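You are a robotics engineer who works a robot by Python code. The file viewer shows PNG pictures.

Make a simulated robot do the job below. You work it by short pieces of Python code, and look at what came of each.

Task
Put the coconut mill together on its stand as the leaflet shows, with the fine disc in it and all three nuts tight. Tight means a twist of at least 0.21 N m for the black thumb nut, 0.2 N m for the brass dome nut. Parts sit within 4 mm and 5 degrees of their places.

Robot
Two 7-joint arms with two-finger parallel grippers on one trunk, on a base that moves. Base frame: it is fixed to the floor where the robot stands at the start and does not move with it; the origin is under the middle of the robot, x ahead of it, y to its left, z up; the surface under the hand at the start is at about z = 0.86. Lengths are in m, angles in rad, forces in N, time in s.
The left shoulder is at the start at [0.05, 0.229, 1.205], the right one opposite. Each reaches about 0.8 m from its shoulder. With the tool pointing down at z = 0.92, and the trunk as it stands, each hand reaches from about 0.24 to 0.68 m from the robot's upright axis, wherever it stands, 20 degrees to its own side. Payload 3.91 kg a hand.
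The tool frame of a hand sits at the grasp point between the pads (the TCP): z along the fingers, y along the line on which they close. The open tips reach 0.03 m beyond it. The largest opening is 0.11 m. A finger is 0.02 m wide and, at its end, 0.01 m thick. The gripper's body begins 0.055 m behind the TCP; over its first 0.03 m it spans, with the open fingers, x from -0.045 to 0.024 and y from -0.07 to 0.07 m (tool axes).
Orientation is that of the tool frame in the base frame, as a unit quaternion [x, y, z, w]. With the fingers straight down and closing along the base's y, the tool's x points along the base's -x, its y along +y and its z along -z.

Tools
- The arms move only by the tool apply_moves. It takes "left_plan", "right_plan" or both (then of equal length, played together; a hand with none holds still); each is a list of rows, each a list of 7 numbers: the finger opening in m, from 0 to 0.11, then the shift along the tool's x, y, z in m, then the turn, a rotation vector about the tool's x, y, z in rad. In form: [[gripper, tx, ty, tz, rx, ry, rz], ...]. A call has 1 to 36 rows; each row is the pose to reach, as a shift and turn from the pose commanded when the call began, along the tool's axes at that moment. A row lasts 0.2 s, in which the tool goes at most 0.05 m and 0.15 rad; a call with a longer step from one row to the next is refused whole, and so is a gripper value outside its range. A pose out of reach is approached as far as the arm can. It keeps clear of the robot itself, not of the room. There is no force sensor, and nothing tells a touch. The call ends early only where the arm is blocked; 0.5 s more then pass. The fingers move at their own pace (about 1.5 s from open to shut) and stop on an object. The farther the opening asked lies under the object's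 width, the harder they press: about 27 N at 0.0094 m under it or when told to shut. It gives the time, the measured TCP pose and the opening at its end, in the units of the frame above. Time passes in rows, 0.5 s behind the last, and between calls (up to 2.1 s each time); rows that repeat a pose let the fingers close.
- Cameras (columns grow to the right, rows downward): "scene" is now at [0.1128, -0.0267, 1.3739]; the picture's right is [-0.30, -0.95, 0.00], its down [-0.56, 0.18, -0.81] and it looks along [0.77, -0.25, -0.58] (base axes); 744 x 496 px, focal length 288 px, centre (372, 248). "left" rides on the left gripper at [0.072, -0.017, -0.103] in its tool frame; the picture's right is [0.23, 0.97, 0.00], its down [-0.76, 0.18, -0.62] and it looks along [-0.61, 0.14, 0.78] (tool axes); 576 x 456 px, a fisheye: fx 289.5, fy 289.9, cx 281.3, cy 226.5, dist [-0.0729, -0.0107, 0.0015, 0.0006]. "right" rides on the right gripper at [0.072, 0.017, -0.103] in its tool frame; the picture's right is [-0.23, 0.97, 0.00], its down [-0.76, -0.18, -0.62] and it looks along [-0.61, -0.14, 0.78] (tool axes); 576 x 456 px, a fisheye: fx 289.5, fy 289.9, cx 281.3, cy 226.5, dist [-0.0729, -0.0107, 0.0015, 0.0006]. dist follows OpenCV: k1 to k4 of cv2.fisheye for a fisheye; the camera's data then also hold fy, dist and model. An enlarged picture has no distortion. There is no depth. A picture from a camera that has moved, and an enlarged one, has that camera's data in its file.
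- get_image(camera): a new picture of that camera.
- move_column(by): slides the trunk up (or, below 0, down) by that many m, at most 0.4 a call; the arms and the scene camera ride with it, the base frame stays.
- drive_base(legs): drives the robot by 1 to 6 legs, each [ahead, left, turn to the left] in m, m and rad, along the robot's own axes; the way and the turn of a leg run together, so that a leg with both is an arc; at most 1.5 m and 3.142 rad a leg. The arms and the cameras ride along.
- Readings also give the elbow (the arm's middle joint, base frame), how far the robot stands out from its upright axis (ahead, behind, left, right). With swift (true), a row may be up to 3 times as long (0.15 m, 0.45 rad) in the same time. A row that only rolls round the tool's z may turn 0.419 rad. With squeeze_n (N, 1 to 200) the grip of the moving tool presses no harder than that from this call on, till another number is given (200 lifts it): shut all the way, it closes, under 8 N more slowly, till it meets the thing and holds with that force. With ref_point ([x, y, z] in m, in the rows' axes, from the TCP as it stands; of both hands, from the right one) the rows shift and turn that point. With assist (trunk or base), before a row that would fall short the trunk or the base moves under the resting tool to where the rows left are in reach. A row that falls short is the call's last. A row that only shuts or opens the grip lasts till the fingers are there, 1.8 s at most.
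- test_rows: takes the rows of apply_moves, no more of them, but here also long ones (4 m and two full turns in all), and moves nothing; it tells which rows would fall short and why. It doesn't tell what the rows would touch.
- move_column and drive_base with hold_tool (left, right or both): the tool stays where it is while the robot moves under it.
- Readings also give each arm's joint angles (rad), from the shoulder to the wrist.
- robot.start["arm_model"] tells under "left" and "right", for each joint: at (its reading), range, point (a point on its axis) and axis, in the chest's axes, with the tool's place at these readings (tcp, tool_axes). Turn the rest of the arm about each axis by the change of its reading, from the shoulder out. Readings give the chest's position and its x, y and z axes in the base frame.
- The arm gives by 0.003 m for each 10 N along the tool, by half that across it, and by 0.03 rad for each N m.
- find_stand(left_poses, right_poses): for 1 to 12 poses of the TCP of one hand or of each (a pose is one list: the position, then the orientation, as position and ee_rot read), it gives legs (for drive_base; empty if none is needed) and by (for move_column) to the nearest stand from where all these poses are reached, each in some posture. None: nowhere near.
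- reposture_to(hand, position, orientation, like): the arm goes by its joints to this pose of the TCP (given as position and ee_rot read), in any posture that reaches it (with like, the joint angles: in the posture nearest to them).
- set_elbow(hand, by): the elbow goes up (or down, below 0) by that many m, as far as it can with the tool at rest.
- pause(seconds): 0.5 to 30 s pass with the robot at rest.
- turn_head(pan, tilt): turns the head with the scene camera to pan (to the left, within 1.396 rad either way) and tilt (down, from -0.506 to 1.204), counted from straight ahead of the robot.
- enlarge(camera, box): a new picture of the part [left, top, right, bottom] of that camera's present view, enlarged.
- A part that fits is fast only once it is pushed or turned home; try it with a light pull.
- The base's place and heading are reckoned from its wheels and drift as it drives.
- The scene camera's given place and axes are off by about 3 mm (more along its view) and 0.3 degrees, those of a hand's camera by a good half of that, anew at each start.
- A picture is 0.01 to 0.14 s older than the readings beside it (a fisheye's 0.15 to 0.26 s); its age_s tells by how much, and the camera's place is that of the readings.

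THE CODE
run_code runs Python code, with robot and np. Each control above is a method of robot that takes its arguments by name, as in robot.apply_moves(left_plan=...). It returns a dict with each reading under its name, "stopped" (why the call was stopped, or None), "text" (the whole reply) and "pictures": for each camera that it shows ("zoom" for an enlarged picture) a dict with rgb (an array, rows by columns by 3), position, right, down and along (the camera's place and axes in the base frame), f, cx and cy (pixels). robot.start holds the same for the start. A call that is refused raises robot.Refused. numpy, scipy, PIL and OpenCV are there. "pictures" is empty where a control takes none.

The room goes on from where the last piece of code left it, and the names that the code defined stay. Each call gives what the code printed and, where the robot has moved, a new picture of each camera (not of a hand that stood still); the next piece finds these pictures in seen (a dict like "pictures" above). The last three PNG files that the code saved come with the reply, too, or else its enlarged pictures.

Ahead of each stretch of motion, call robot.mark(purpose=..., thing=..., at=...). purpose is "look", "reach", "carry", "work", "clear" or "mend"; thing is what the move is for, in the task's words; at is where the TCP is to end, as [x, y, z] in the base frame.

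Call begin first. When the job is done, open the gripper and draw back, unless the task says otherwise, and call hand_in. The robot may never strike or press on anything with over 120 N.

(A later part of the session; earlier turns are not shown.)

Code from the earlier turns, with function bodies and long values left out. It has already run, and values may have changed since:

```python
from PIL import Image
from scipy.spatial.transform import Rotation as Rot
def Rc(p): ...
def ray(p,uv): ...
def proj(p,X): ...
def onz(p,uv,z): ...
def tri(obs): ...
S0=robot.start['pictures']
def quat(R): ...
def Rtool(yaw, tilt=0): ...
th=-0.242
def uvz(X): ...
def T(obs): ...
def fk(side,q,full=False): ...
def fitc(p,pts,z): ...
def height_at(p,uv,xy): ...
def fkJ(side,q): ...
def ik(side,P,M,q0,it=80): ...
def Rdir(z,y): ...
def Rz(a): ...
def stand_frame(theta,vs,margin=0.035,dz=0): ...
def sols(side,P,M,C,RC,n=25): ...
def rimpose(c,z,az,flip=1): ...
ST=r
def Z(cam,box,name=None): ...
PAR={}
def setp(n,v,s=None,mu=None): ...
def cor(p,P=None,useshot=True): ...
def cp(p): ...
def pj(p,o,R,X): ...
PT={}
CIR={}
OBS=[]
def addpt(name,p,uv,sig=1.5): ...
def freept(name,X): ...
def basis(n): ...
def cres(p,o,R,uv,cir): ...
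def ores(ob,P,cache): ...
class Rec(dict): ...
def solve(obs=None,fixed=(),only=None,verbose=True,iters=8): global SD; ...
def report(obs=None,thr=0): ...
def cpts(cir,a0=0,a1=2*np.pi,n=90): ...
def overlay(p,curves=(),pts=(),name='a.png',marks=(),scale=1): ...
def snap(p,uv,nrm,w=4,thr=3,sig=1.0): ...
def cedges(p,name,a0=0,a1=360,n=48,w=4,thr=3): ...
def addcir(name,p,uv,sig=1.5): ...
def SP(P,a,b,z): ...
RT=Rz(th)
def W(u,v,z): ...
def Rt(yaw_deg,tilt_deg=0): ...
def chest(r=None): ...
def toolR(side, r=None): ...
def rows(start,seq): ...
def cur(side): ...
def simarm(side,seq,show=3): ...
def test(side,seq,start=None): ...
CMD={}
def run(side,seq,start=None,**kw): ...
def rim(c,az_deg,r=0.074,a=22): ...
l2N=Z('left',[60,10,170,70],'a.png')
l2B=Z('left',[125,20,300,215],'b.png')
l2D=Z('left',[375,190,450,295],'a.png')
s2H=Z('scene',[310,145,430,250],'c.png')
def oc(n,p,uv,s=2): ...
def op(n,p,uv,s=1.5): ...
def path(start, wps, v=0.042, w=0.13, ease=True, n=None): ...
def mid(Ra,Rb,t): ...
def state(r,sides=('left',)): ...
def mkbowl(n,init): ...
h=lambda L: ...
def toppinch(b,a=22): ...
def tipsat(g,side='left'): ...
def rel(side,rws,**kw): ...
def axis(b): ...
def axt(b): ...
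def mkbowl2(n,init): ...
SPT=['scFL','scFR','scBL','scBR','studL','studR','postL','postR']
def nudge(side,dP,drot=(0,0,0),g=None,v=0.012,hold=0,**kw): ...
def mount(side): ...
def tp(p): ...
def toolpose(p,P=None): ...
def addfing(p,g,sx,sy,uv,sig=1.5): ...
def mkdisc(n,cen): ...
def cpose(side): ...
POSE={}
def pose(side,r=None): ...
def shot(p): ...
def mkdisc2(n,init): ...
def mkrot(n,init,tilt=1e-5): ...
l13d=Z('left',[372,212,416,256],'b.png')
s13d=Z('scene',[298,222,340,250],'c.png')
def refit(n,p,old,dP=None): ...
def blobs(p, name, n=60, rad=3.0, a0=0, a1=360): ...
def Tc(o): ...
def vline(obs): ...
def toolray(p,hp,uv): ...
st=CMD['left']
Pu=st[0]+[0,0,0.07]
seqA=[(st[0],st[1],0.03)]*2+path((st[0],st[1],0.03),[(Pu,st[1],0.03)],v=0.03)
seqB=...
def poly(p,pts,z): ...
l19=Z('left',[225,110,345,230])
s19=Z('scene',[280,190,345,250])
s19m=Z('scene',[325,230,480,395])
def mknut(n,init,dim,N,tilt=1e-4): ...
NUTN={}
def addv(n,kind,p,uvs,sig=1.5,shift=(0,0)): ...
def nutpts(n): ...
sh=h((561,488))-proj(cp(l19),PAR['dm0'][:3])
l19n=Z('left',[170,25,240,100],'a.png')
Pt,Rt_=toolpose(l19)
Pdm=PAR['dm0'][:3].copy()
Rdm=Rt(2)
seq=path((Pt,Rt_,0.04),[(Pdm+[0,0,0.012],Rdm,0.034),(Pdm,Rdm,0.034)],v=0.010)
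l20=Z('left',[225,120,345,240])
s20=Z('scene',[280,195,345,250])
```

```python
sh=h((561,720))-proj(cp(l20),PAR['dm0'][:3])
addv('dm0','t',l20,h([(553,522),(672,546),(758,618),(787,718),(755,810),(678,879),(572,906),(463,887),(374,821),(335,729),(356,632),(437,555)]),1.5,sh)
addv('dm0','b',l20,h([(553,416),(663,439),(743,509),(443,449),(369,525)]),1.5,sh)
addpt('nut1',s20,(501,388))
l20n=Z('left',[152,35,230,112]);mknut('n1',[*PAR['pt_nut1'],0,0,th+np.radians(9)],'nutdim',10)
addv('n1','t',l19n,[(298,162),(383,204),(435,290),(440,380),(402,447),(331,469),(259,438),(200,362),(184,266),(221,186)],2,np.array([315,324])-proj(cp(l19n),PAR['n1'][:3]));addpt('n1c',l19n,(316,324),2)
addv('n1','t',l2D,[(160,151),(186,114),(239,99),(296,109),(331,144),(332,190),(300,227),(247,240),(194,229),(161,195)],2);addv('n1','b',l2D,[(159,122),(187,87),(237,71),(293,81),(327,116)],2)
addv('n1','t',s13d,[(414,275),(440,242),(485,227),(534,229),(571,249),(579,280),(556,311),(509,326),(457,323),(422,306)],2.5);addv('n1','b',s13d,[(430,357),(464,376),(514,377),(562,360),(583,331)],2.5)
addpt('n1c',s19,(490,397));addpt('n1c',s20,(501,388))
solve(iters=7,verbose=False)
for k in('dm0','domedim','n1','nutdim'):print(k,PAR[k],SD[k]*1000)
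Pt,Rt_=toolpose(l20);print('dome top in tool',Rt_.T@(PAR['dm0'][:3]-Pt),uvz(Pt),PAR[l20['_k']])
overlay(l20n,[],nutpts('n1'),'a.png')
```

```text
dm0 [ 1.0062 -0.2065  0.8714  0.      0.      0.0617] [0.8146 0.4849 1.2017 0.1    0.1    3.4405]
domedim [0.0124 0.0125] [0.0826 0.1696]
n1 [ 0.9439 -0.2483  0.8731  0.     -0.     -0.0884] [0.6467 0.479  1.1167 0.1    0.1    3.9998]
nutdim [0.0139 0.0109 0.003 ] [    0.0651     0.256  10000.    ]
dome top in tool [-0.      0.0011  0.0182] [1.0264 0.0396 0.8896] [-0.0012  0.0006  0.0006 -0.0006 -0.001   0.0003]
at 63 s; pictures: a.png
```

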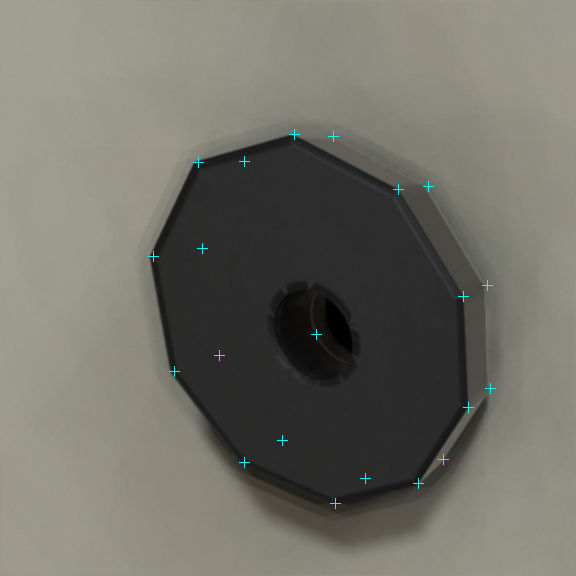

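```python
r=rel('left',[[0.027,0,0.001,-0.0012,0,0,0]]*2+[[0.018,0,0.001,-0.0012,0,0,0]]*3)
l21=Z('left',[225,120,345,240],'a.png')
```

```text
t 63.8 stopped None chest [0.2474, -0.0943, 1.2071]
left uvz [1.0263 0.0415 0.8917] grip 0.0233 q [1.375, 0.81, -1.738, 0.548, 1.772, -1.297, 0.438] elb [0.75  0.137 1.162]
   err mm(uvz) [-1.5  0.2  0.4] rot mrad(uvz) [-1.6 -0.1 -0.7]
at 64 s; pictures: scene, left, a.png
```

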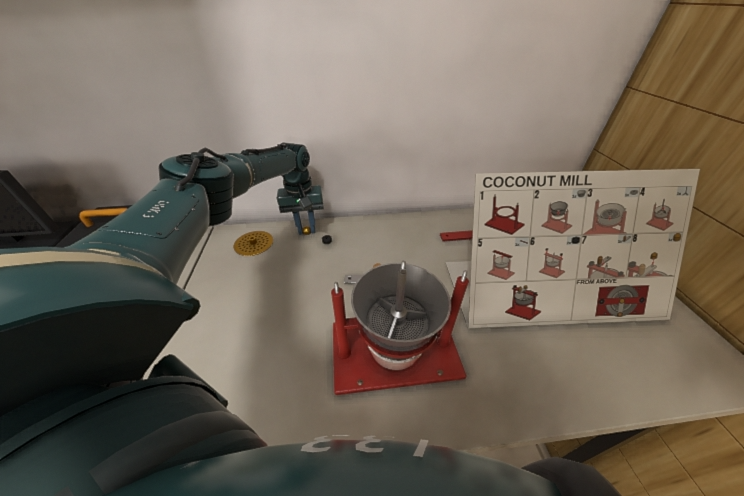

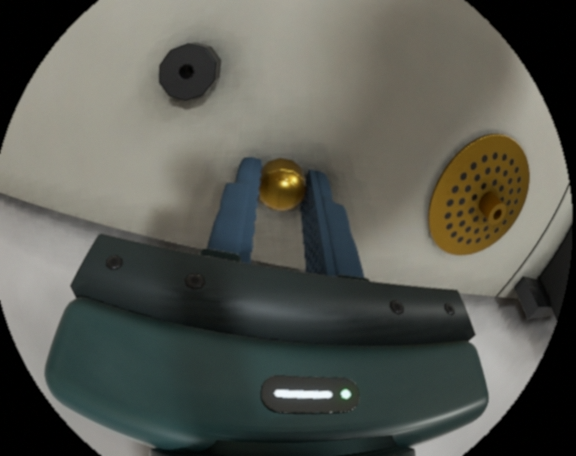

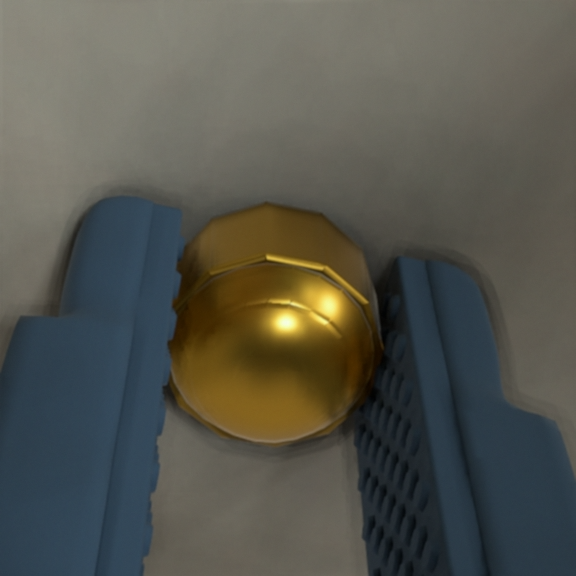

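```python
LF=np.array([[0.669,-0.294,0.863],[0.637,-0.715,0.861],[0.784,-0.724,1.122],[0.823,-0.308,1.122]])
a_,b_=np.meshgrid(np.linspace(0,1,43),np.linspace(0,1,31));a_=a_.reshape(-1,1);b_=b_.reshape(-1,1)
LEAF=(LF[0]*(1-a_)+LF[1]*a_)*(1-b_)+(LF[3]*(1-a_)+LF[2]*a_)*b_
STRUT=np.vstack([np.linspace([0.78,vv,1.07],[0.85,vv,0.862],20) for vv in(-0.49,-0.52,-0.55)])
MILL=np.vstack([np.linspace([0.641,-0.138,0.97],[0.641,-0.138,1.095],12),np.linspace([0.641,-0.03,1.065],[0.641,-0.25,1.065],22),[[0.641+0.077*np.cos(a),-0.138+0.077*np.sin(a),1.016] for a in np.linspace(0,6.28,30)]])
def segd(X,a,b):
    t=np.clip((X-a)@(b-a)/max((b-a)@(b-a),1e-9),0,1);return np.linalg.norm(X-a-np.outer(t,b-a),axis=1).min()
def caps(side,pts,P,R):
    s=-1 if side=='left' else 1
    return dict(upper=(pts[1],pts[3],0.06),fore=(pts[3],pts[5],0.045),wrist=(pts[5],P-0.13*R[:,2],0.05),body=(P+R@[0,-0.055,-0.085],P+R@[0,0.055,-0.085],0.035),cam=(P+R@[0.08,s*0.02,-0.113],P+R@[0.04,0,-0.14],0.03))
def clear(side,pts,P,R):
    cs=caps(side,pts,P,R);out={}
    for nm,X in dict(leaf=np.vstack([LEAF,STRUT]),mill=MILL).items():
        d={k:segd(X,a,b)-r for k,(a,b,r) in cs.items()};k=min(d,key=d.get);out[nm]=(k,round(d[k],3))
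    out['wall']=round(min(1.10-max(a[0],b[0])-r for a,b,r in cs.values()),3);return out
def tipP(tipc,R): return np.array(tipc)-0.025*R[:,2]
def frameB(u0,v0,deg,dz=0.078): return np.array([u0,v0,1.205+dz]),Rz(np.radians(deg))
CB,RCB=frameB(0.29,-0.277,40);print(CB+RCB@[0.05,-0.229,0],CB+RCB@[0.05,0.229,0])
K={'bar':(np.array([0.9545,-0.437,0.889]),Rtool(np.pi/2)),'bar-':(np.array([0.9545,-0.437,0.889]),Rtool(-np.pi/2))}
for t in(10,15,20): R_=Rtool(np.radians(-15),np.radians(t));K['nut2_%d'%t]=(tipP([1.044,-0.579,0.868],R_),R_)
for t in(15,20,25): R_=Rtool(np.radians(45),np.radians(t));K['nut1_%d'%t]=(tipP([0.976,-0.015,0.868],R_),R_)
K['studR']=(np.array([0.641,-0.232,1.085]),Rtool(0));K['barpl']=(np.array([0.641,-0.138,1.075]),Rtool(np.pi/2));K['crank']=(np.array([0.83,-0.1,0.889]),Rtool(np.pi/2))
for name,(P_,M_) in K.items():
    S=sols('right',P_,M_,CB,RCB,n=30);print(name,len(S))
    for q,pts in sorted(S,key=lambda s:-s[1][3][2])[:3]: print('   ',q.round(2),pts[3].round(3),clear('right',pts,P_,M_))
```

```text
[ 0.4755 -0.4203  1.283 ] [ 0.1811 -0.0694  1.283 ]
bar 16
    [1.69 0.4  2.54 1.23 0.94 0.71 0.99] [ 0.775 -0.34   1.3  ] {'leaf': ('fore', np.float64(0.036)), 'mill': ('upper', np.float64(0.199)), 'wall': np.float64(0.056)}
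    [ 1.69  1.14 -2.54  1.23  2.   -0.8  -0.99] [ 0.761 -0.543  1.283] {'leaf': ('fore', np.float64(0.033)), 'mill': ('upper', np.float64(0.251)), 'wall': np.float64(0.056)}
    [ 1.68  1.15 -2.52  1.23 -1.15  0.8   2.16] [ 0.76  -0.544  1.282] {'leaf': ('fore', np.float64(0.032)), 'mill': ('upper', np.float64(0.251)), 'wall': np.float64(0.056)}
bar- 12
    [ 1.69  0.4   2.54  1.23  0.93  0.7  -2.14] [ 0.775 -0.34   1.3  ] {'leaf': ('fore', np.float64(0.036)), 'mill': ('upper', np.float64(0.199)), 'wall': np.float64(0.056)}
    [ 1.65  0.35  2.47  1.23  1.05  0.75 -2.19] [ 0.772 -0.327  1.291] {'leaf': ('fore', np.float64(0.032)), 'mill': ('upper', np.float64(0.19)), 'wall': np.float64(0.056)}
    [ 1.69  1.14 -2.54  1.23  2.   -0.8   2.16] [ 0.761 -0.543  1.283] {'leaf': ('fore', np.float64(0.033)), 'mill': ('upper', np.float64(0.251)), 'wall': np.float64(0.056)}
nut2_10 14
    [ 1.4   1.14 -2.45  0.67 -0.74  0.77 -2.89] [ 0.757 -0.545  1.244] {'leaf': ('fore', np.float64(0.034)), 'mill': ('upper', np.float64(0.243)), 'wall': np.float64(0.025)}
    [ 1.38  1.15 -2.4   0.67 -0.78  0.78 -2.88] [ 0.756 -0.547  1.242] {'leaf': ('fore', np.float64(0.032)), 'mill': ('upper', np.float64(0.244)), 'wall': np.float64(0.025)}
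    [ 1.36  1.16 -2.35  0.67  2.32 -0.79  0.28] [ 0.755 -0.55   1.241] {'leaf': ('fore', np.float64(0.031)), 'mill': ('upper', np.float64(0.244)), 'wall': np.float64(0.025)}
nut2_15 20
    [ 1.52  1.2  -2.55  0.84 -0.88  0.62 -2.75] [ 0.752 -0.559  1.26 ] {'leaf': ('fore', np.float64(0.035)), 'mill': ('upper', np.float64(0.25)), 'wall': np.float64(0.034)}
    [1.52 0.71 2.54 0.84 1.01 0.65 2.68] [ 0.784 -0.437  1.254] {'leaf': ('fore', np.float64(0.04)), 'mill': ('upper', np.float64(0.21)), 'wall': np.float64(0.034)}
    [ 1.31  1.26 -2.14  0.84 -1.16  0.7  -2.66] [ 0.742 -0.576  1.244] {'leaf': ('fore', np.float64(0.024)), 'mill': ('upper', np.float64(0.251)), 'wall': np.float64(0.034)}
nut2_20 19
    [1.56 0.69 2.54 0.97 1.17 0.52 2.5 ] [ 0.786 -0.428  1.265] {'leaf': ('fore', np.float64(0.039)), 'mill': ('upper', np.float64(0.212)), 'wall': np.float64(0.043)}
    [ 1.55  1.26 -2.5   0.97 -1.17  0.52 -2.53] [ 0.744 -0.576  1.264] {'leaf': ('fore', np.float64(0.028)), 'mill': ('upper', np.float64(0.254)), 'wall': np.float64(0.043)}
    [ 1.54  1.26 -2.5   0.97 -1.17  0.52 -2.53] [ 0.744 -0.576  1.264] {'leaf': ('fore', np.float64(0.028)), 'mill': ('upper', np.float64(0.254)), 'wall': np.float64(0.043)}
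nut1_15 0
nut1_20 10
    [ 1.33  0.12 -2.48  0.29  2.45 -0.75 -0.02] [ 0.718 -0.248  1.193] {'leaf': ('fore', np.float64(0.079)), 'mill': ('upper', np.float64(0.088)), 'wall': np.float64(0.077)}
    [ 1.31 -0.09  2.25  0.3  -2.06 -0.79 -0.32] [ 0.695 -0.222  1.19 ] {'leaf': ('fore', np.float64(0.103)), 'mill': ('upper', np.float64(0.076)), 'wall': np.float64(0.077)}
    [ 1.29 -0.1   2.11  0.29  1.22  0.81  2.81] [ 0.694 -0.221  1.186] {'leaf': ('fore', np.float64(0.103)), 'mill': ('upper', np.float64(0.072)), 'wall': np.float64(0.077)}
nut1_25 15
    [ 1.43  0.2  -2.53  0.58  2.35 -0.53  0.14] [ 0.738 -0.266  1.223] {'leaf': ('fore', np.float64(0.07)), 'mill': ('upper', np.float64(0.121)), 'wall': np.float64(0.083)}
    [ 1.43 -0.14  2.53  0.58 -2.14 -0.56 -0.53] [ 0.688 -0.202  1.222] {'leaf': ('fore', np.float64(0.12)), 'mill': ('upper', np.float64(0.09)), 'wall': np.float64(0.083)}
    [ 1.42  0.21 -2.49  0.58 -0.85  0.53 -2.98] [ 0.739 -0.268  1.221] {'leaf': ('fore', np.float64(0.068)), 'mill': ('upper', np.float64(0.12)), 'wall': np.float64(0.083)}
studR 16
    [-0.64  2.55  0.5   2.43 -1.29  0.79 -1.15] [ 0.713 -0.438  1.482] {'leaf': ('body', np.float64(0.147)), 'mill': ('body', np.float64(0.05)), 'wall': np.float64(0.327)}
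    [-0.64  2.55  0.5   2.43  1.86 -0.79  2.  ] [ 0.713 -0.438  1.482] {'leaf': ('body', np.float64(0.147)), 'mill': ('body', np.float64(0.05)), 'wall': np.float64(0.327)}
    [-0.64  2.55  0.5   2.43 -1.29  0.79 -1.14] [ 0.713 -0.438  1.482] {'leaf': ('body', np.float64(0.147)), 'mill': ('body', np.float64(0.05)), 'wall': np.float64(0.327)}
barpl 9
    [ 2.18  0.48 -2.31  2.14 -1.28  0.96 -2.65] [ 0.742 -0.366  1.433] {'leaf': ('body', np.float64(0.177)), 'mill': ('body', np.float64(0.03)), 'wall': np.float64(0.298)}
    [ 2.05  0.57 -2.16  2.14 -1.38  1.1  -2.61] [ 0.762 -0.38   1.397] {'leaf': ('body', np.float64(0.177)), 'mill': ('body', np.float64(0.03)), 'wall': np.float64(0.278)}
    [ 1.89  0.64 -1.98  2.14 -1.47  1.25 -2.58] [ 0.776 -0.391  1.357] {'leaf': ('body', np.float64(0.177)), 'mill': ('body', np.float64(0.03)), 'wall': np.float64(0.264)}
crank 13
    [ 1.66  0.34 -2.55  1.24 -1.04  0.74  2.89] [ 0.762 -0.3    1.293] {'leaf': ('fore', np.float64(0.082)), 'mill': ('body', np.float64(0.04)), 'wall': np.float64(0.18)}
    [ 1.35  0.55 -1.9   1.24  1.53 -1.09 -0.14] [ 0.773 -0.361  1.217] {'leaf': ('fore', np.float64(0.022)), 'mill': ('body', np.float64(0.04)), 'wall': np.float64(0.18)}
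    [ 1.07  0.57 -1.4   1.24 -1.94  1.34  2.95] [ 0.756 -0.381  1.155] {'leaf': ('fore', np.float64(0.0)), 'mill': ('body', np.float64(0.04)), 'wall': np.float64(0.18)}
at 64 s; pictures: none, as the robot has not moved
```

```python
CA=np.array([0.2468,-0.0946,1.205+0.075]);RA=Rz(-0.9243)
PparkB=np.array([0.45,0.07,1.195]);RparkB=Rtool(np.radians(-42),np.radians(42))
Prob=RCB.T@(PparkB-CB);Rrob=RCB.T@RparkB;print(Prob)
o,Rm=mount('left');camo=PparkB+RparkB@o;fake=dict(S0['left'],position=camo,right=(RparkB@Rm)[:,0],down=(RparkB@Rm)[:,1],along=(RparkB@Rm)[:,2])
print(camo,proj(fake,np.array([[0.641,-0.044,1.063],[0.641,-0.138,1.093],[0.641,-0.232,1.063],[0.641,-0.138,1.0],[0.95,-0.43,0.87]])))
Ppark=CA+RA@Prob;Rpark=RA@Rrob;print(uvz(Ppark))
st=cur('left');g=0.018;dz=np.array([0,0,0.075])
seqP=path((st[0]+dz,st[1],g),[(W(0.985,0.035,1.05),st[1],g),(W(0.80,-0.02,1.18),mid(st[1],Rpark,0.55),g),(Ppark,Rpark,g)])
sq0=[(P_-dz,R_,g_) for P_,R_,g_ in seqP]
simarm('left',sq0);test('left',sq0);
# drive
pA=np.array(ST['robot x, y, heading']);print(pA)
pB=W(0.29,-0.277,0)[:2];hB=th+np.radians(40)
dh=hB-pA[2];dxy=Rz(pA[2])[:2,:2].T@(pB-pA[:2])
Vm=np.array([[np.sin(dh),-(1-np.cos(dh))],[1-np.cos(dh),np.sin(dh)]])/dh;leg=np.linalg.solve(Vm,dxy);print(leg,dh,dxy)
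for f in np.linspace(0.1,1,10):
    d_=dh*f;Vf=np.array([[np.sin(d_),-(1-np.cos(d_))],[1-np.cos(d_),np.sin(d_)]])/d_;c=np.r_[pA[:2]+Rz(pA[2])[:2,:2]@Vf@(leg*f),0];Rr_=Rz(pA[2]+d_)
    print(round(f,1),uvz(c)[:2].round(3),round(np.degrees(pA[2]+d_-th)),'backR',uvz(c+Rr_@[-.295,-.2,0])[:2].round(2),'backL',uvz(c+Rr_@[-.295,.2,0])[:2].round(2),'Relb',uvz(c+Rr_@[.13,-.456,0])[:2].round(2),'Rhand',uvz(c+Rr_@[.38,-.294,0])[:2].round(2),'Lhand',uvz(c+Rr_@Prob)[:2].round(2))
```

```text
[ 0.3456  0.163  -0.088 ]
[0.3477 0.1394 1.2234] [[300.4887 154.5067]
 [241.4543 179.867 ]
 [203.8621 167.7708]
 [253.3811 125.7431]
 [246.9604 154.2931]]
[ 0.6333 -0.1242  1.192 ]
0 [1.017 0.04  0.913] [ 1.44  0.89 -1.76  0.72  1.74 -1.32  0.53] elb [0.751 0.161 1.175] wr [1.017 0.041 1.103] 
3 [0.961 0.029 1.002] [ 1.66  1.16 -1.75  1.27  1.66 -1.42  0.67] elb [0.731 0.238 1.216] wr [0.956 0.04  1.192] 
6 [0.904 0.013 1.056] [ 1.75  1.33 -1.68  1.61  1.69 -1.43  0.48] elb [0.704 0.286 1.222] wr [0.893 0.053 1.241] 
9 [ 0.845 -0.005  1.092] [ 1.8   1.44 -1.62  1.84  1.78 -1.4   0.25] elb [0.683 0.314 1.22 ] wr [0.839 0.062 1.27 ] 
12 [ 0.783 -0.026  1.107] [ 1.81  1.52 -1.59  2.03  1.9  -1.31 -0.01] elb [0.668 0.332 1.215] wr [0.791 0.064 1.274] 
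15 [ 0.72  -0.061  1.113] [ 1.8   1.51 -1.59  2.18  2.   -1.2  -0.26] elb [0.67  0.329 1.216] wr [0.75  0.044 1.269] 
18 [ 0.654 -0.108  1.117] [ 1.78  1.38 -1.59  2.27  2.06 -1.06 -0.47] elb [0.695 0.299 1.223] wr [0.711 0.002 1.261] 
20 [ 0.633 -0.124  1.117] [ 1.76  1.32 -1.58  2.29  2.07 -1.02 -0.54] elb [0.706 0.284 1.225] wr [ 0.699 -0.015  1.258] 
21 rows: every row is in reach
[ 0.2482 -0.0958 -0.921 ]
[ 0.0257 -0.2641] 1.3771317007977317 [ 0.1732 -0.1731]
0.1 [ 0.251 -0.057] -31 backR [-0.1  -0.08] backL [0.1  0.27] Relb [ 0.13 -0.51] Rhand [ 0.43 -0.5 ] Lhand [ 0.63 -0.1 ]
0.2 [ 0.241 -0.081] -23 backR [-0.11 -0.15] backL [0.05 0.22] Relb [ 0.18 -0.55] Rhand [ 0.48 -0.5 ] Lhand [ 0.62 -0.07]
0.3 [ 0.235 -0.107] -15 backR [-0.1  -0.22] backL [0.   0.16] Relb [ 0.24 -0.58] Rhand [ 0.52 -0.49] Lhand [ 0.61 -0.04]
0.4 [ 0.232 -0.133] -7 backR [-0.09 -0.29] backL [-0.03  0.1 ] Relb [ 0.3 -0.6] Rhand [ 0.57 -0.47] Lhand [ 0.6  -0.02]
0.5 [ 0.233 -0.16 ] 1 backR [-0.06 -0.36] backL [-0.06  0.04] Relb [ 0.37 -0.61] Rhand [ 0.62 -0.45] Lhand [0.58 0.01]
0.6 [ 0.238 -0.186] 8 backR [-0.02 -0.43] backL [-0.08 -0.03] Relb [ 0.43 -0.62] Rhand [ 0.66 -0.42] Lhand [0.56 0.03]
0.7 [ 0.246 -0.211] 16 backR [ 0.02 -0.49] backL [-0.09 -0.1 ] Relb [ 0.5  -0.61] Rhand [ 0.69 -0.39] Lhand [0.53 0.04]
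0.8 [ 0.258 -0.235] 24 backR [ 0.07 -0.54] backL [-0.09 -0.17] Relb [ 0.56 -0.6 ] Rhand [ 0.72 -0.35] Lhand [0.51 0.06]
0.9 [ 0.272 -0.257] 32 backR [ 0.13 -0.58] backL [-0.08 -0.24] Relb [ 0.62 -0.57] Rhand [ 0.75 -0.3 ] Lhand [0.48 0.06]
1.0 [ 0.29  -0.277] 40 backR [ 0.19 -0.62] backL [-0.06 -0.31] Relb [ 0.68 -0.54] Rhand [ 0.77 -0.26] Lhand [0.45 0.07]
at 64 s; pictures: scene
```

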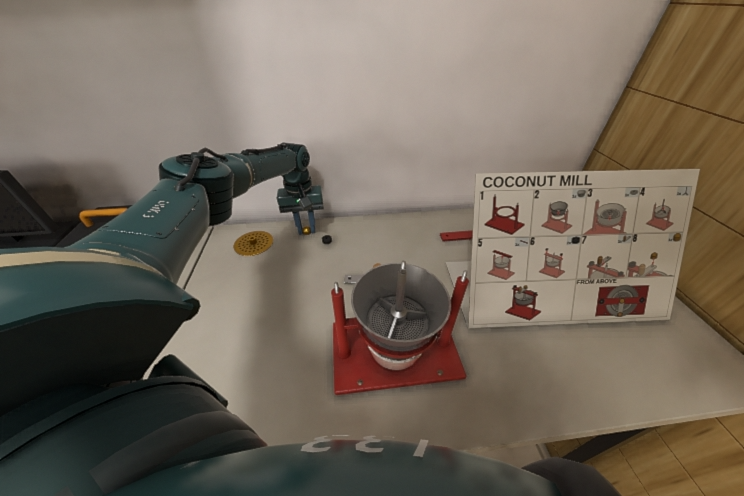

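```python
RparkB=Rtool(np.radians(-42),np.radians(57));Rrob=RCB.T@RparkB;Rpark=RA@Rrob
robot.mark(purpose='carry',thing='brass dome nut',at=Ppark.tolist())
r=robot.move_column(by=0.075);CMD.pop('left');state(r);print(r['trunk travel left (down, up)'])
st=cur('left')
seqP=path(st,[(W(0.985,0.035,1.05),st[1],g),(W(0.80,-0.02,1.185),mid(st[1],Rpark,0.55),g),(Ppark,Rpark,g)],w=0.14)
t_=test('left',seqP)
if 'every row' in t_['text']: run('left',seqP)
```

```text
t 65.3 stopped None chest [0.2474, -0.095, 1.28]
left uvz [1.0267 0.0404 0.9656] grip 0.0233 q [1.398, 0.812, -1.801, 0.552, 1.819, -1.286, 0.435] elb [0.753 0.135 1.237]
[-0.5, 0.003]
21 rows: every row is in reach
t 70.0 stopped None chest [0.2478, -0.0957, 1.281]
left uvz [ 0.6349 -0.1231  1.1929] grip 0.0233 q [1.751, 1.438, -1.703, 2.288, 2.309, -0.803, -0.86] elb [0.684 0.311 1.289]
   err mm(uvz) [1.6 1.1 0.9] rot mrad(uvz) [-5.1  0.8  5. ]
at 70 s; pictures: scene, right, left
```

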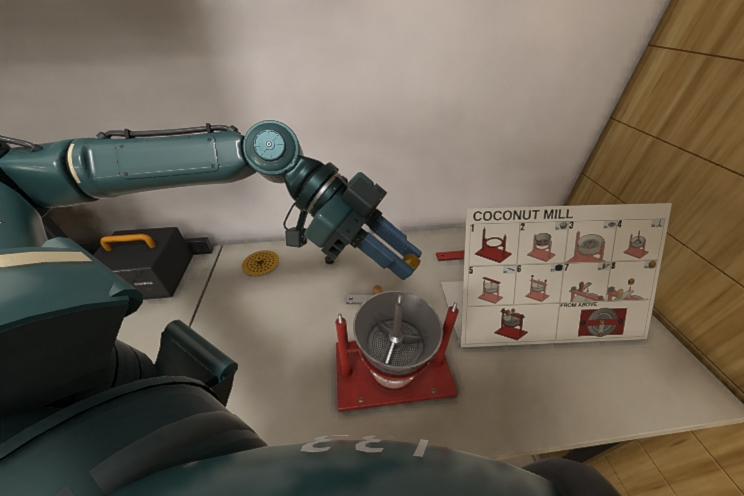

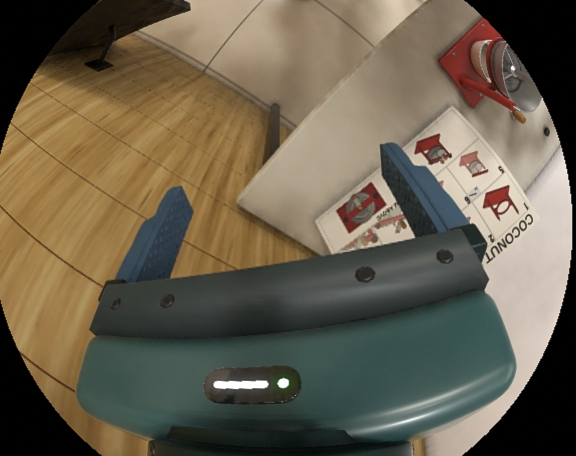

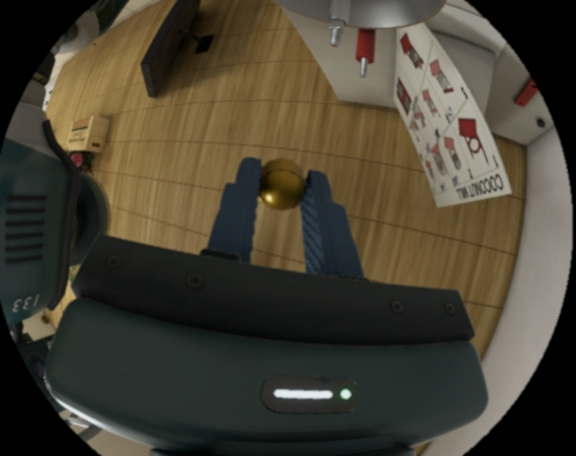

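```python
l22a=Z('left',[400,10,555,145],'a.png');l22b=Z('left',[515,90,552,135],'b.png');l22c=Z('left',[0,90,130,330],'c.png');print(l22a['f'],l22b['f'])
```

```text
314.7 348.2
at 70 s; pictures: a.png, b.png, c.png
```

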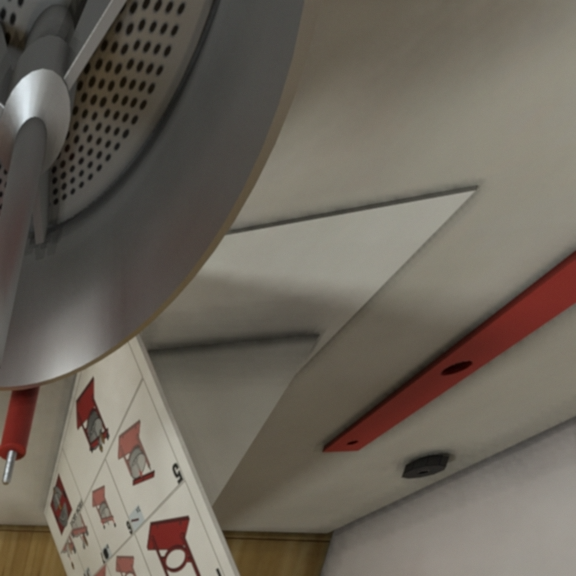

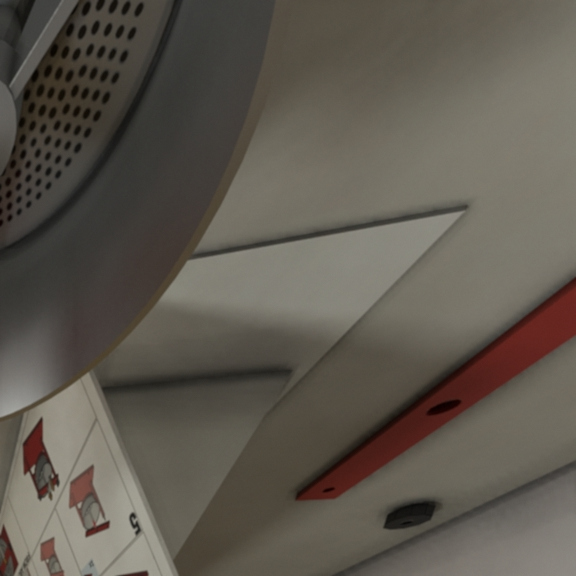

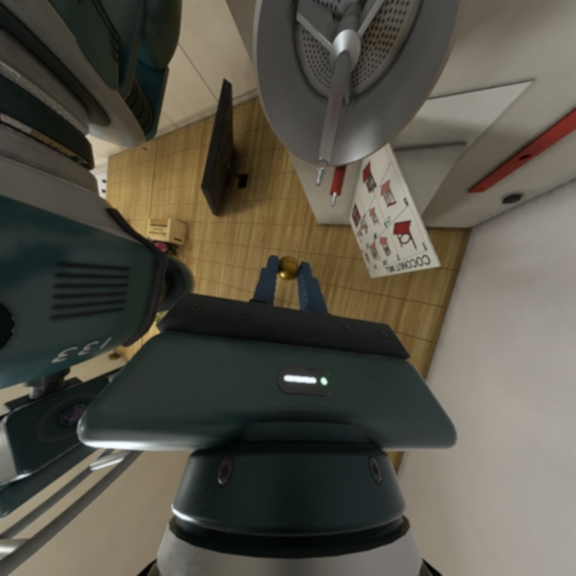

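```python
print('nut2',Tc([(l22b,(407,523)),(l2N,(246,369))]),'barC',Tc([(l22b,(444,407)),(l2N,(387,317))]),'barR',Tc([(l22b,(328,490)),(l2N,(264,229))]),'prop',uvz(onz(cp(l22b),(292,371),0.862)))
robot.mark(purpose='reach',thing='bar',at=W(0.77,-0.26,1.283).tolist())
r=robot.drive_base(legs=[[float(leg[0]),float(leg[1]),float(dh)]]);print(r['text'])
r=robot.turn_head(pan=-0.48,tilt=0.85);CMD.clear();state(r,('left','right'));print(r['robot x, y, heading'],uvz(np.array(r['chest position'])))
```

```text
nut2 (array([ 1.047, -0.59 ,  0.87 ]), [1.28, 1.28]) barC (array([ 0.954, -0.44 ,  0.864]), [1.22, 1.22]) barR (array([ 0.954, -0.538,  0.863]), [1.37, 1.37]) prop [ 0.842  -0.3929  0.862 ]
time_s: 73.8
left_position: [0.4481, -0.0342, 1.1938]
left_ee_rot: [0.406, 0.778, -0.222, 0.425]
left_gripper_width: 0.0233
left_joint angles: [1.747, 1.44, -1.7, 2.288, 2.309, -0.803, -0.86]
left_elbow: [0.0698, 0.1945, 1.2898]
right_position: [0.682, -0.4298, 1.2828]
right_ee_rot: [-0.229, 0.973, 0.0, 0.0]
right_gripper_width: 0.1101
right_joint angles: [-0.311, 2.269, 0.599, 1.902, -0.888, 1.522, -2.508]
right_elbow: [0.5298, -0.6889, 1.4756]
trunk travel left (down, up): [-0.502, 0.001]
robot x, y, heading: [0.2118, -0.3378, 0.461]
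stands out: [0.428, 0.295, 0.597, 0.533]
chest position: [0.2115, -0.3347, 1.2821]
chest axes: [[0.8958, 0.4444, 0.0003], [-0.4444, 0.8958, -0.0005], [-0.0005, 0.0003, 1.0]]
head pan, tilt: [0.552, 0.719]
cut short: leg 1
t 75.5 stopped None chest [0.2116, -0.3354, 1.2805]
left uvz [0.4445 0.0747 1.1925] grip 0.0233 q [1.747, 1.44, -1.7, 2.288, 2.309, -0.803, -0.86] elb [0.021 0.206 1.29 ]
right uvz [ 0.7662 -0.2543  1.2834] grip 0.1101 q [-0.311, 2.269, 0.599, 1.902, -0.888, 1.522, -2.506] elb [ 0.681 -0.543  1.476]
[0.2119, -0.3379, 0.461] [ 0.2858 -0.2749  1.2805]
at 75 s; pictures: scene, right, left
```

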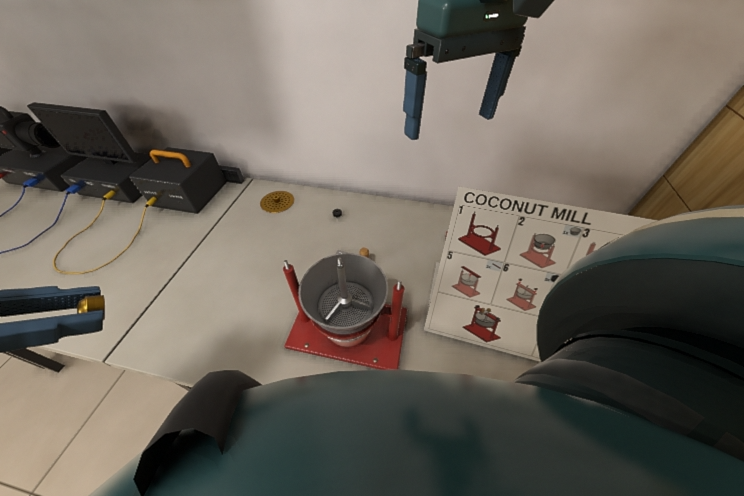

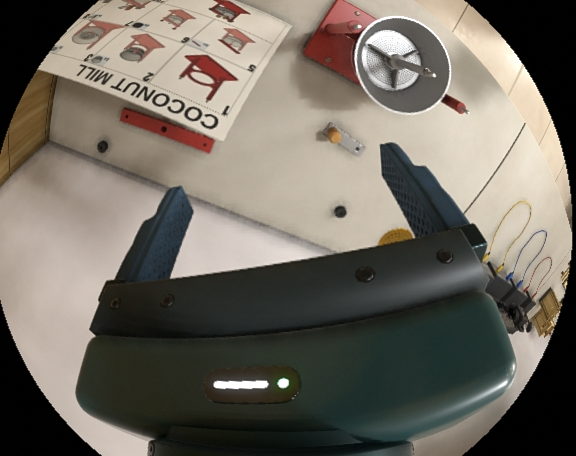

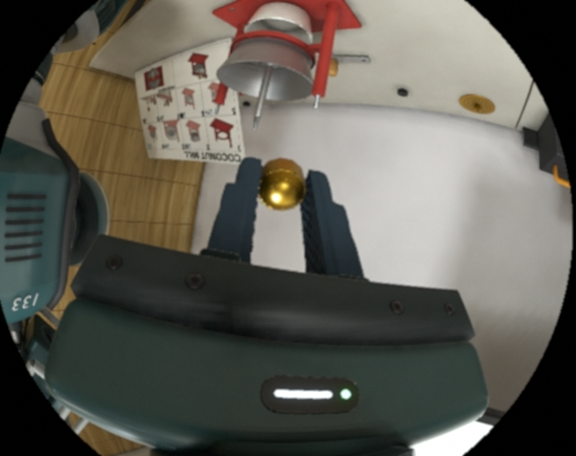

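```python
l23a=Z('left',[75,0,190,80],'a.png');l23=Z('left',[205,0,375,135],'b.png');s23=Z('scene',[275,235,415,375],'c.png')
print(r.keys())
```

```text
dict_keys(['stopped', 'text', 'time_s', 'left_position', 'left_ee_rot', 'left_gripper_width', 'left_joint angles', 'left_elbow', 'right_position', 'right_ee_rot', 'right_gripper_width', 'right_joint angles', 'right_elbow', 'trunk travel left (down, up)', 'robot x, y, heading', 'stands out', 'chest position', 'chest axes', 'head pan, tilt', 'pictures'])
at 75 s; pictures: a.png, b.png, c.png
```

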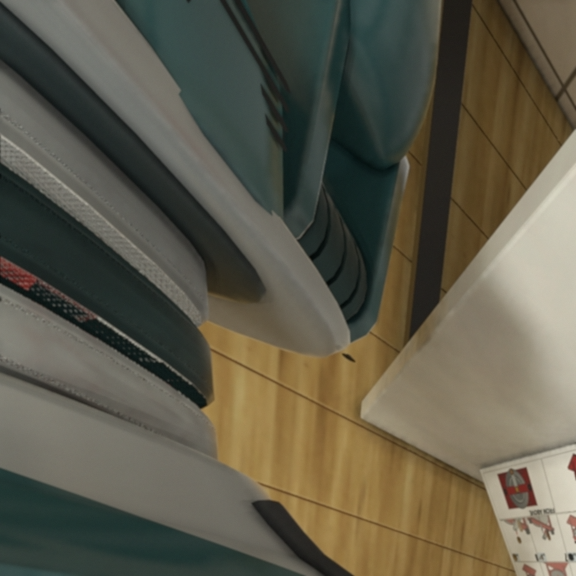

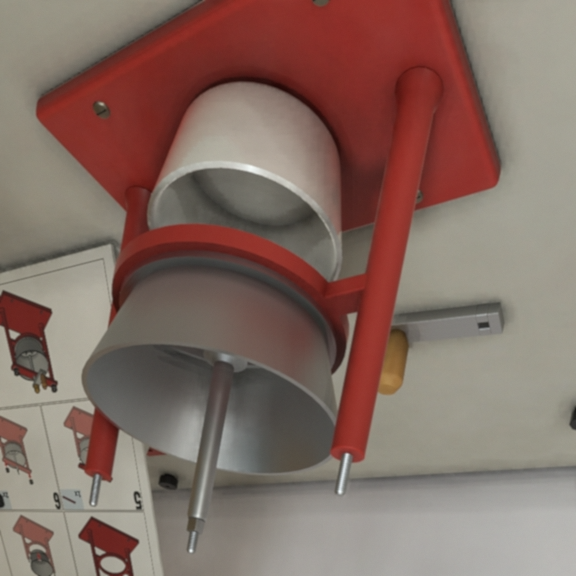

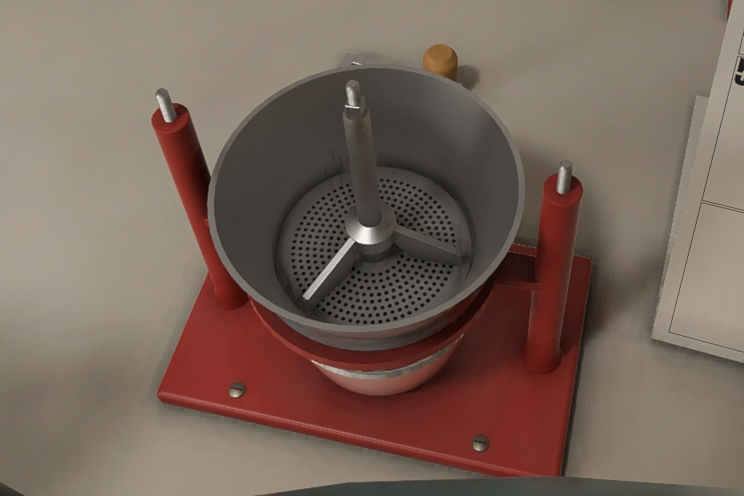

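```python
r23=Z('right',[345,10,470,120],'a.png');r23b=Z('right',[92,100,222,162],'b.png');r23c=Z('right',[305,112,375,225],'c.png');print(r23['f'],r23b['f'],r23c['f'])
```

```text
529.0 822.9 1310.8
at 75 s; pictures: a.png, b.png, c.png
```

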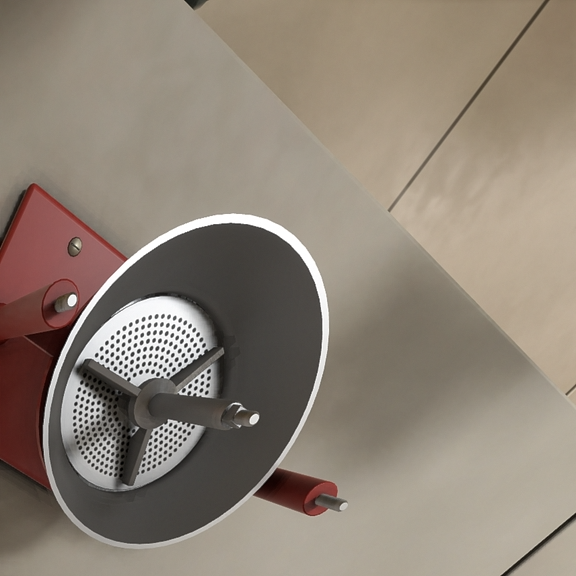

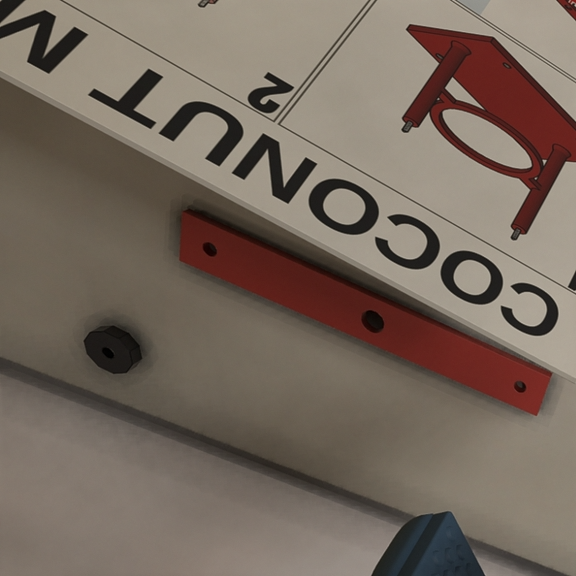

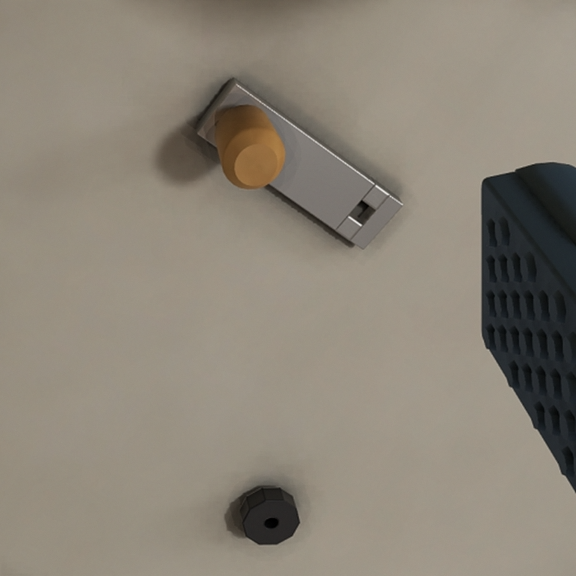

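```python
setp('baseB',np.zeros(3),np.array([.015,.015,.03]));BASE='baseB'
for p_ in(l23,l23a,s23,r23,r23b,r23c): p_['base']=BASE
def Z(cam,box,name=None):
    r=robot.enlarge(camera=cam,box=[int(round(b)) for b in box]); p=r['pictures']['zoom']; p['cam']=cam;p['base']=BASE
    if name: Image.fromarray(p['rgb']).save(name)
    return p
def toW(P,R=None):
    b=PAR[BASE];B=Rz(b[2]);P=B@np.array(P)+np.r_[b[:2],0];return P if R is None else (P,B@R)
def fromW(P,R):
    b=PAR[BASE];B=Rz(b[2]);return B.T@(np.array(P)-np.r_[b[:2],0]),B.T@R
def pose(side,r=None):
    if r is not None: return toW(r[side+'_position'],Rot.from_quat(r[side+'_ee_rot']).as_matrix())
    if POSE.get(side,(None,))[0]!=ST['time_s']: POSE[side]=(ST['time_s'],cpose(side))
    (P1,R1),P2=POSE[side][1],np.array(ST[side+'_position'])
    return toW((P1+P2)/2,R1)
def chest(r=None):
    r=r or ST; M=np.array(r['chest axes']).T;u,s,vt=np.linalg.svd(M); return toW(r['chest position'],u@vt)
for n,uv in dict(scFL=(237,389),scFR=(481,442),studL=(162,93),studR=(566,165),r3t=(352,86)).items(): addpt(n,s23,uv,1.2)
addcir('postLc',s23,[(152,122),(160,109),(183,106),(189,115),(171,135)]);addcir('postRc',s23,[(543,187),(552,176),(578,180),(582,191),(562,207)])
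for n,uv in dict(scFR=(101,108),studL=(340,492),studR=(93,503),r3t=(191,550),sq=(484,325)).items(): addpt(n,l23,uv,2)
for n,uv in dict(scFR=(75,246),studR=(72,300),studL=(343,507),r3t=(254,419)).items(): addpt(n,r23,uv,1.2)
addcir('postRc',r23,[(42,312),(50,289),(68,280),(79,295),(70,318),(52,328)])
addpt('sq',r23c,(363,210));addpt('n1c',r23c,(271,523));addpt('barL',r23b,(520,387))
addv('n1','t',r23c,[(244,521),(250,507),(265,500),(283,500),(296,510),(300,524),(293,537),(278,545),(260,544),(247,535)],2,np.array([271,523])-proj(cp(r23c),PAR['n1'][:3]))
r23f=Z('right',[135,130,445,300],'a.png')
solve(iters=8,verbose=False)
addcir('d2d',s23,blobs(s23,'d2d'),1.2);addcir('b7o',s23,cedges(s23,'b7o',0,350,36,w=3),1.5);addcir('b7o',r23,cedges(r23,'b7o',0,350,36,w=2),1.5)
solve(iters=6,verbose=False);report([o for o in OBS if o[2].get('base')=='baseB'],1.0)
for k in('baseB','cam_right','cam_scene','r3'):print(k,PAR[k],SD[k]*1000)
print('chest',uvz(chest()[0]),'leaflet TL',uvz(onz(cp(dict(seen['scene'],cam='scene',base=BASE)),(458,187),1.122)),'BL',uvz(onz(cp(s23),(652,338),0.863)))
```

```text
p r3t scene 1021 n 2 rms px 1.07 [-0.4 -1.4]
p sq left 660 n 2 rms px 1.03 [ 0.3 -1.4]
c postRc right 529 n 6 rms px 1.27 mean -0.78
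p sq right 1311 n 2 rms px 1.85 [-0.8  2.5]
p n1t8 right 1311 n 2 rms px 1.55 [-1.3  1.7]
p n1t7 right 1311 n 2 rms px 1.37 [-0.   1.9]
p n1t4 right 1311 n 2 rms px 1.24 [ 0.8 -1.6]
p n1t3 right 1311 n 2 rms px 1.34 [ 0.  -1.9]
p n1t2 right 1311 n 2 rms px 1.01 [-0.6 -1.3]
c b7o scene 1021 n 33 rms px 1.14 mean -0.14
baseB [ 0.0063  0.0014 -0.0202] [1.0828 1.5125 2.1614]
cam_right [ 0.0004 -0.0009 -0.0011 -0.0013  0.0023 -0.0012] [1.0045 0.9138 1.0116 1.4312 1.4903 1.6189]
cam_scene [-0.003   0.0009  0.0003 -0.0053 -0.0023 -0.0028] [0.7847 0.7659 0.9289 1.1847 1.2473 1.1861]
r3 [ 0.5901 -0.2872  1.0931 -0.0031 -0.0002 -1.8089] [0.4346 0.5557 0.7909 2.6794 3.0347 5.6917]
chest [ 0.286  -0.2777  1.2805] leaflet TL [ 0.8177 -0.3048  1.122 ] BL [ 0.6676 -0.294   0.863 ]
at 75 s; pictures: a.png
```

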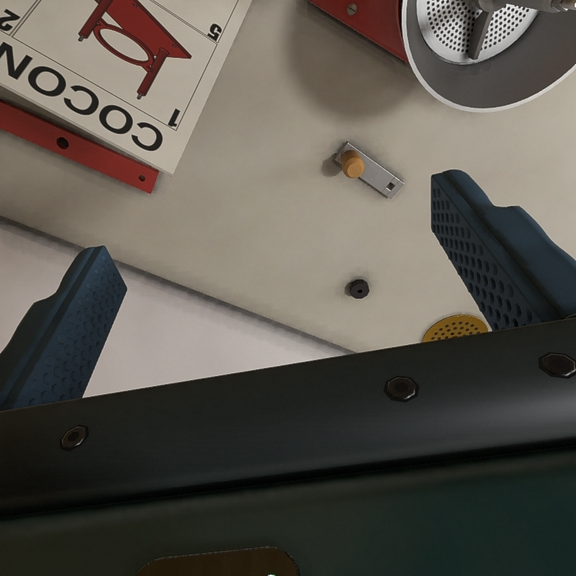

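```python
addfing(r23f,0.11,1,1,(431,176));addfing(r23f,0.11,-1,1,(431,230));addfing(r23f,0.11,1,-1,(105,246));addfing(r23f,0.11,-1,-1,(127,289));addfing(r23c,0.11,1,1,(482,180),3);addfing(r23c,0.11,-1,1,(482,340),3)
setp('bardim',[0.11,0.015,0.094,0.0037,0.0065,0.006])
def mkbar(n,init,tilt=1e-4):
    setp(n,init,np.array([1,1,1,tilt,tilt,10.]))
    def F(P,a,b,d):
        q=P[n];e1,e2,e3=basis(axt(q));c,s=np.cos(q[5]),np.sin(q[5]);return q[:3]+(c*a-s*b)*e1+(s*a+c*b)*e2-d*e3
    for k,b in dict(L=1,C=0,R=-1).items():
        PT[n+k]=lambda P,b=b:F(P,0,b*P['bardim'][2],0)
        CIR[n+'h'+k]=lambda P,b=b:(F(P,0,b*P['bardim'][2],0),P['bardim'][3 if b else 4],axt(P[n]))
    for k,(a,b) in dict(FL=(-1,1),FR=(-1,-1),BL=(1,1),BR=(1,-1)).items():
        PT[n+k]=lambda P,a=a,b=b:F(P,a*P['bardim'][1],b*P['bardim'][0],0)
        PT[n+k+'b']=lambda P,a=a,b=b:F(P,a*P['bardim'][1],b*P['bardim'][0],P['bardim'][5])
    return F
Fb0=mkbar('bar0',[*W(0.954,-0.438,0.8645),0,0,th])
for k,uv in dict(L=(520,387),C=(372,321),R=(209,249),FR=(186,215),BR=(180,260),BL=(539,415)).items(): addpt('bar0'+k,r23b,uv)
for k,uv in dict(L=(510,405),C=(387,317),R=(264,229),FR=(235,178),BR=(254,250),FL=(535,391),BL=(529,447)).items(): addpt('bar0'+k,l2N,uv)
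addpt('bar0L',s2H,(736,427));addpt('bar0L',l2B,(147,95));addpt('bar0C',l22b,(444,407),2);addpt('bar0FL',l2B,(184,75),2);addpt('bar0BL',l2B,(176,160),2);addpt('bar0FLb',l2B,(195,77),2)
addcir('bar0hC',r23b,[(361,320),(372,310),(384,322),(373,332)]);addcir('bar0hR',r23b,[(202,248),(209,242),(217,250),(210,256)])
mknut('n2',[*W(1.045,-0.583,0.873),0,0,th],'nutdim',10)
addpt('n2c',r23b,(108,353));addpt('n2c',l2N,(246,369));addpt('n2c',l22b,(407,523),2)
solve(iters=7,verbose=False)
for k in('cam_right','bar0','bardim','n2'):print(k,PAR[k],SD[k]*1000)
print(uvz(PAR['bar0'][:3]),np.degrees(PAR['bar0'][5]-th),uvz(PAR['n2'][:3]))
def tabpts(side,q):
    C,RC=chest();P,M,pts,_=fkJ(side,q);f=lambda X:(X@RC.T+C)@RT
    return f(pts),f(P),RT.T@RC@M
def simarm(side,seq,show=3,q0=None):
    C,RC=chest();q=np.array(ST[side+'_joint angles'] if q0 is None else q0)
    for i,(P,R,g) in enumerate(seq):
        q,e,pts=ik(side,RC.T@(P-C),RC.T@R,q)
        if i%show==0 or i==len(seq)-1 or e>1e-3:
            tp_=tabpts(side,q);c=clear(side,*tp_)
            print(i,uvz(P).round(3),q.round(2),'elb',tp_[0][3].round(2),c['leaf'][0],c['leaf'][1],c['mill'][0],c['mill'][1],c['wall'],'ERR %.3f'%e if e>1e-3 else '')
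    return q
Rbar=Rz(PAR['bar0'][5])@Rtool(-np.pi/2);Pbar=Fb0(PAR,0,0.008,0);Pbar[2]=0.858+0.0008+0.03
Ptop=W(0.93,-0.41,1.24);C,RC=chest()
qt,e,_=ik('right',RC.T@(Ptop-C),RC.T@Rbar,[2.25,1.1,-2.5,1.4,-1.2,1.3,-0.9]);print(qt,e)
q0=np.array(ST['right_joint angles'])
for t in np.linspace(0,1,9):
    tp_=tabpts('right',q0+(qt-q0)*t);print(round(t,2),tp_[1].round(3),'elb',tp_[0][3].round(2),'toolz',tp_[2][:,2].round(2),clear('right',*tp_))
seq=path((Ptop,Rbar,0.05),[(Pbar+[0,0,0.2],Rbar,0.05),(Pbar,Rbar,0.05)]);simarm('right',seq,2,qt);
```

```text
cam_right [ 0.0005  0.0005 -0.0032 -0.0012  0.0011 -0.0021] [0.3057 0.3666 0.6501 1.4085 1.3633 1.2872]
bar0 [ 0.8206 -0.6529  0.8659 -0.     -0.     -0.2467] [0.7404 1.0054 1.1559 0.1    0.1    2.609 ]
bardim [0.1101 0.0143 0.0944 0.0042 0.007  0.0066] [0.4456 0.2507 0.4021 0.4647 0.4859 1.0827]
n2 [ 0.8733 -0.8147  0.8734  0.      0.     -0.242 ] [   1.1963    1.9136    1.5985    0.1       0.1    7071.0678]
[ 0.9532 -0.4372  0.8659] -0.2716513440083291 [ 1.0431 -0.5817  0.8734]
[ 2.6633  1.2116 -2.5196  1.4434 -1.2676  1.7202 -0.7983] 0.00010317296828994724
0.0 [ 0.767 -0.265  1.281] elb [ 0.68 -0.55  1.47] toolz [ 0. -0. -1.] {'leaf': ('body', np.float64(0.21)), 'mill': ('body', np.float64(0.263)), 'wall': np.float64(0.264)}
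0.12 [ 0.816 -0.354  1.298] elb [ 0.64 -0.62  1.45] toolz [ 0.04  0.1  -0.99] {'leaf': ('body', np.float64(0.221)), 'mill': ('upper', np.float64(0.266)), 'wall': np.float64(0.239)}
0.25 [ 0.841 -0.424  1.28 ] elb [ 0.62 -0.67  1.4 ] toolz [ 0.02  0.22 -0.98] {'leaf': ('body', np.float64(0.195)), 'mill': ('upper', np.float64(0.266)), 'wall': np.float64(0.212)}
0.38 [ 0.854 -0.455  1.239] elb [ 0.62 -0.69  1.35] toolz [-0.04  0.33 -0.94] {'leaf': ('body', np.float64(0.15)), 'mill': ('upper', np.float64(0.266)), 'wall': np.float64(0.178)}
0.5 [ 0.865 -0.445  1.197] elb [ 0.64 -0.68  1.3 ] toolz [-0.12  0.4  -0.91] {'leaf': ('body', np.float64(0.11)), 'mill': ('upper', np.float64(0.266)), 'wall': np.float64(0.15)}
0.62 [ 0.875 -0.413  1.173] elb [ 0.67 -0.66  1.28] toolz [-0.19  0.39 -0.9 ] {'leaf': ('body', np.float64(0.094)), 'mill': ('upper', np.float64(0.266)), 'wall': np.float64(0.129)}
0.75 [ 0.888 -0.384  1.171] elb [ 0.7  -0.63  1.29] toolz [-0.2   0.3  -0.93] {'leaf': ('body', np.float64(0.103)), 'mill': ('upper', np.float64(0.266)), 'wall': np.float64(0.111)}
0.88 [ 0.908 -0.378  1.193] elb [ 0.71 -0.61  1.33] toolz [-0.13  0.16 -0.98] {'leaf': ('body', np.float64(0.132)), 'mill': ('upper', np.float64(0.266)), 'wall': np.float64(0.094)}
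1.0 [ 0.93 -0.41  1.24] elb [ 0.7  -0.6   1.38] toolz [ 0.  0. -1.] {'leaf': ('body', np.float64(0.177)), 'mill': ('upper', np.float64(0.266)), 'wall': np.float64(0.08)}
0 [ 0.934 -0.413  1.222] [ 2.64  1.23 -2.53  1.45 -1.29  1.68 -0.81] elb [ 0.71 -0.6   1.37] body 0.161 upper 0.266 0.076 
2 [ 0.948 -0.425  1.148] [ 2.5   1.3  -2.54  1.45 -1.35  1.53 -0.85] elb [ 0.71 -0.61  1.35] body 0.103 upper 0.266 0.062 
4 [ 0.953 -0.429  1.074] [ 2.3   1.31 -2.54  1.44 -1.36  1.34 -0.86] elb [ 0.72 -0.6   1.33] body 0.059 upper 0.266 0.057 
6 [ 0.953 -0.429  1.   ] [ 2.07  1.26 -2.54  1.4  -1.32  1.12 -0.88] elb [ 0.73 -0.59  1.32] body 0.059 upper 0.264 0.057 
8 [ 0.953 -0.429  0.925] [ 1.81  1.16 -2.53  1.29 -1.21  0.9  -0.93] elb [ 0.75 -0.56  1.3 ] fore 0.047 upper 0.258 0.057 
10 [ 0.953 -0.429  0.889] [ 1.67  1.11 -2.51  1.21 -1.14  0.81 -0.97] elb [ 0.76 -0.54  1.28] fore 0.029 upper 0.251 0.057
at 75 s; pictures: none, as the robot has not moved
```

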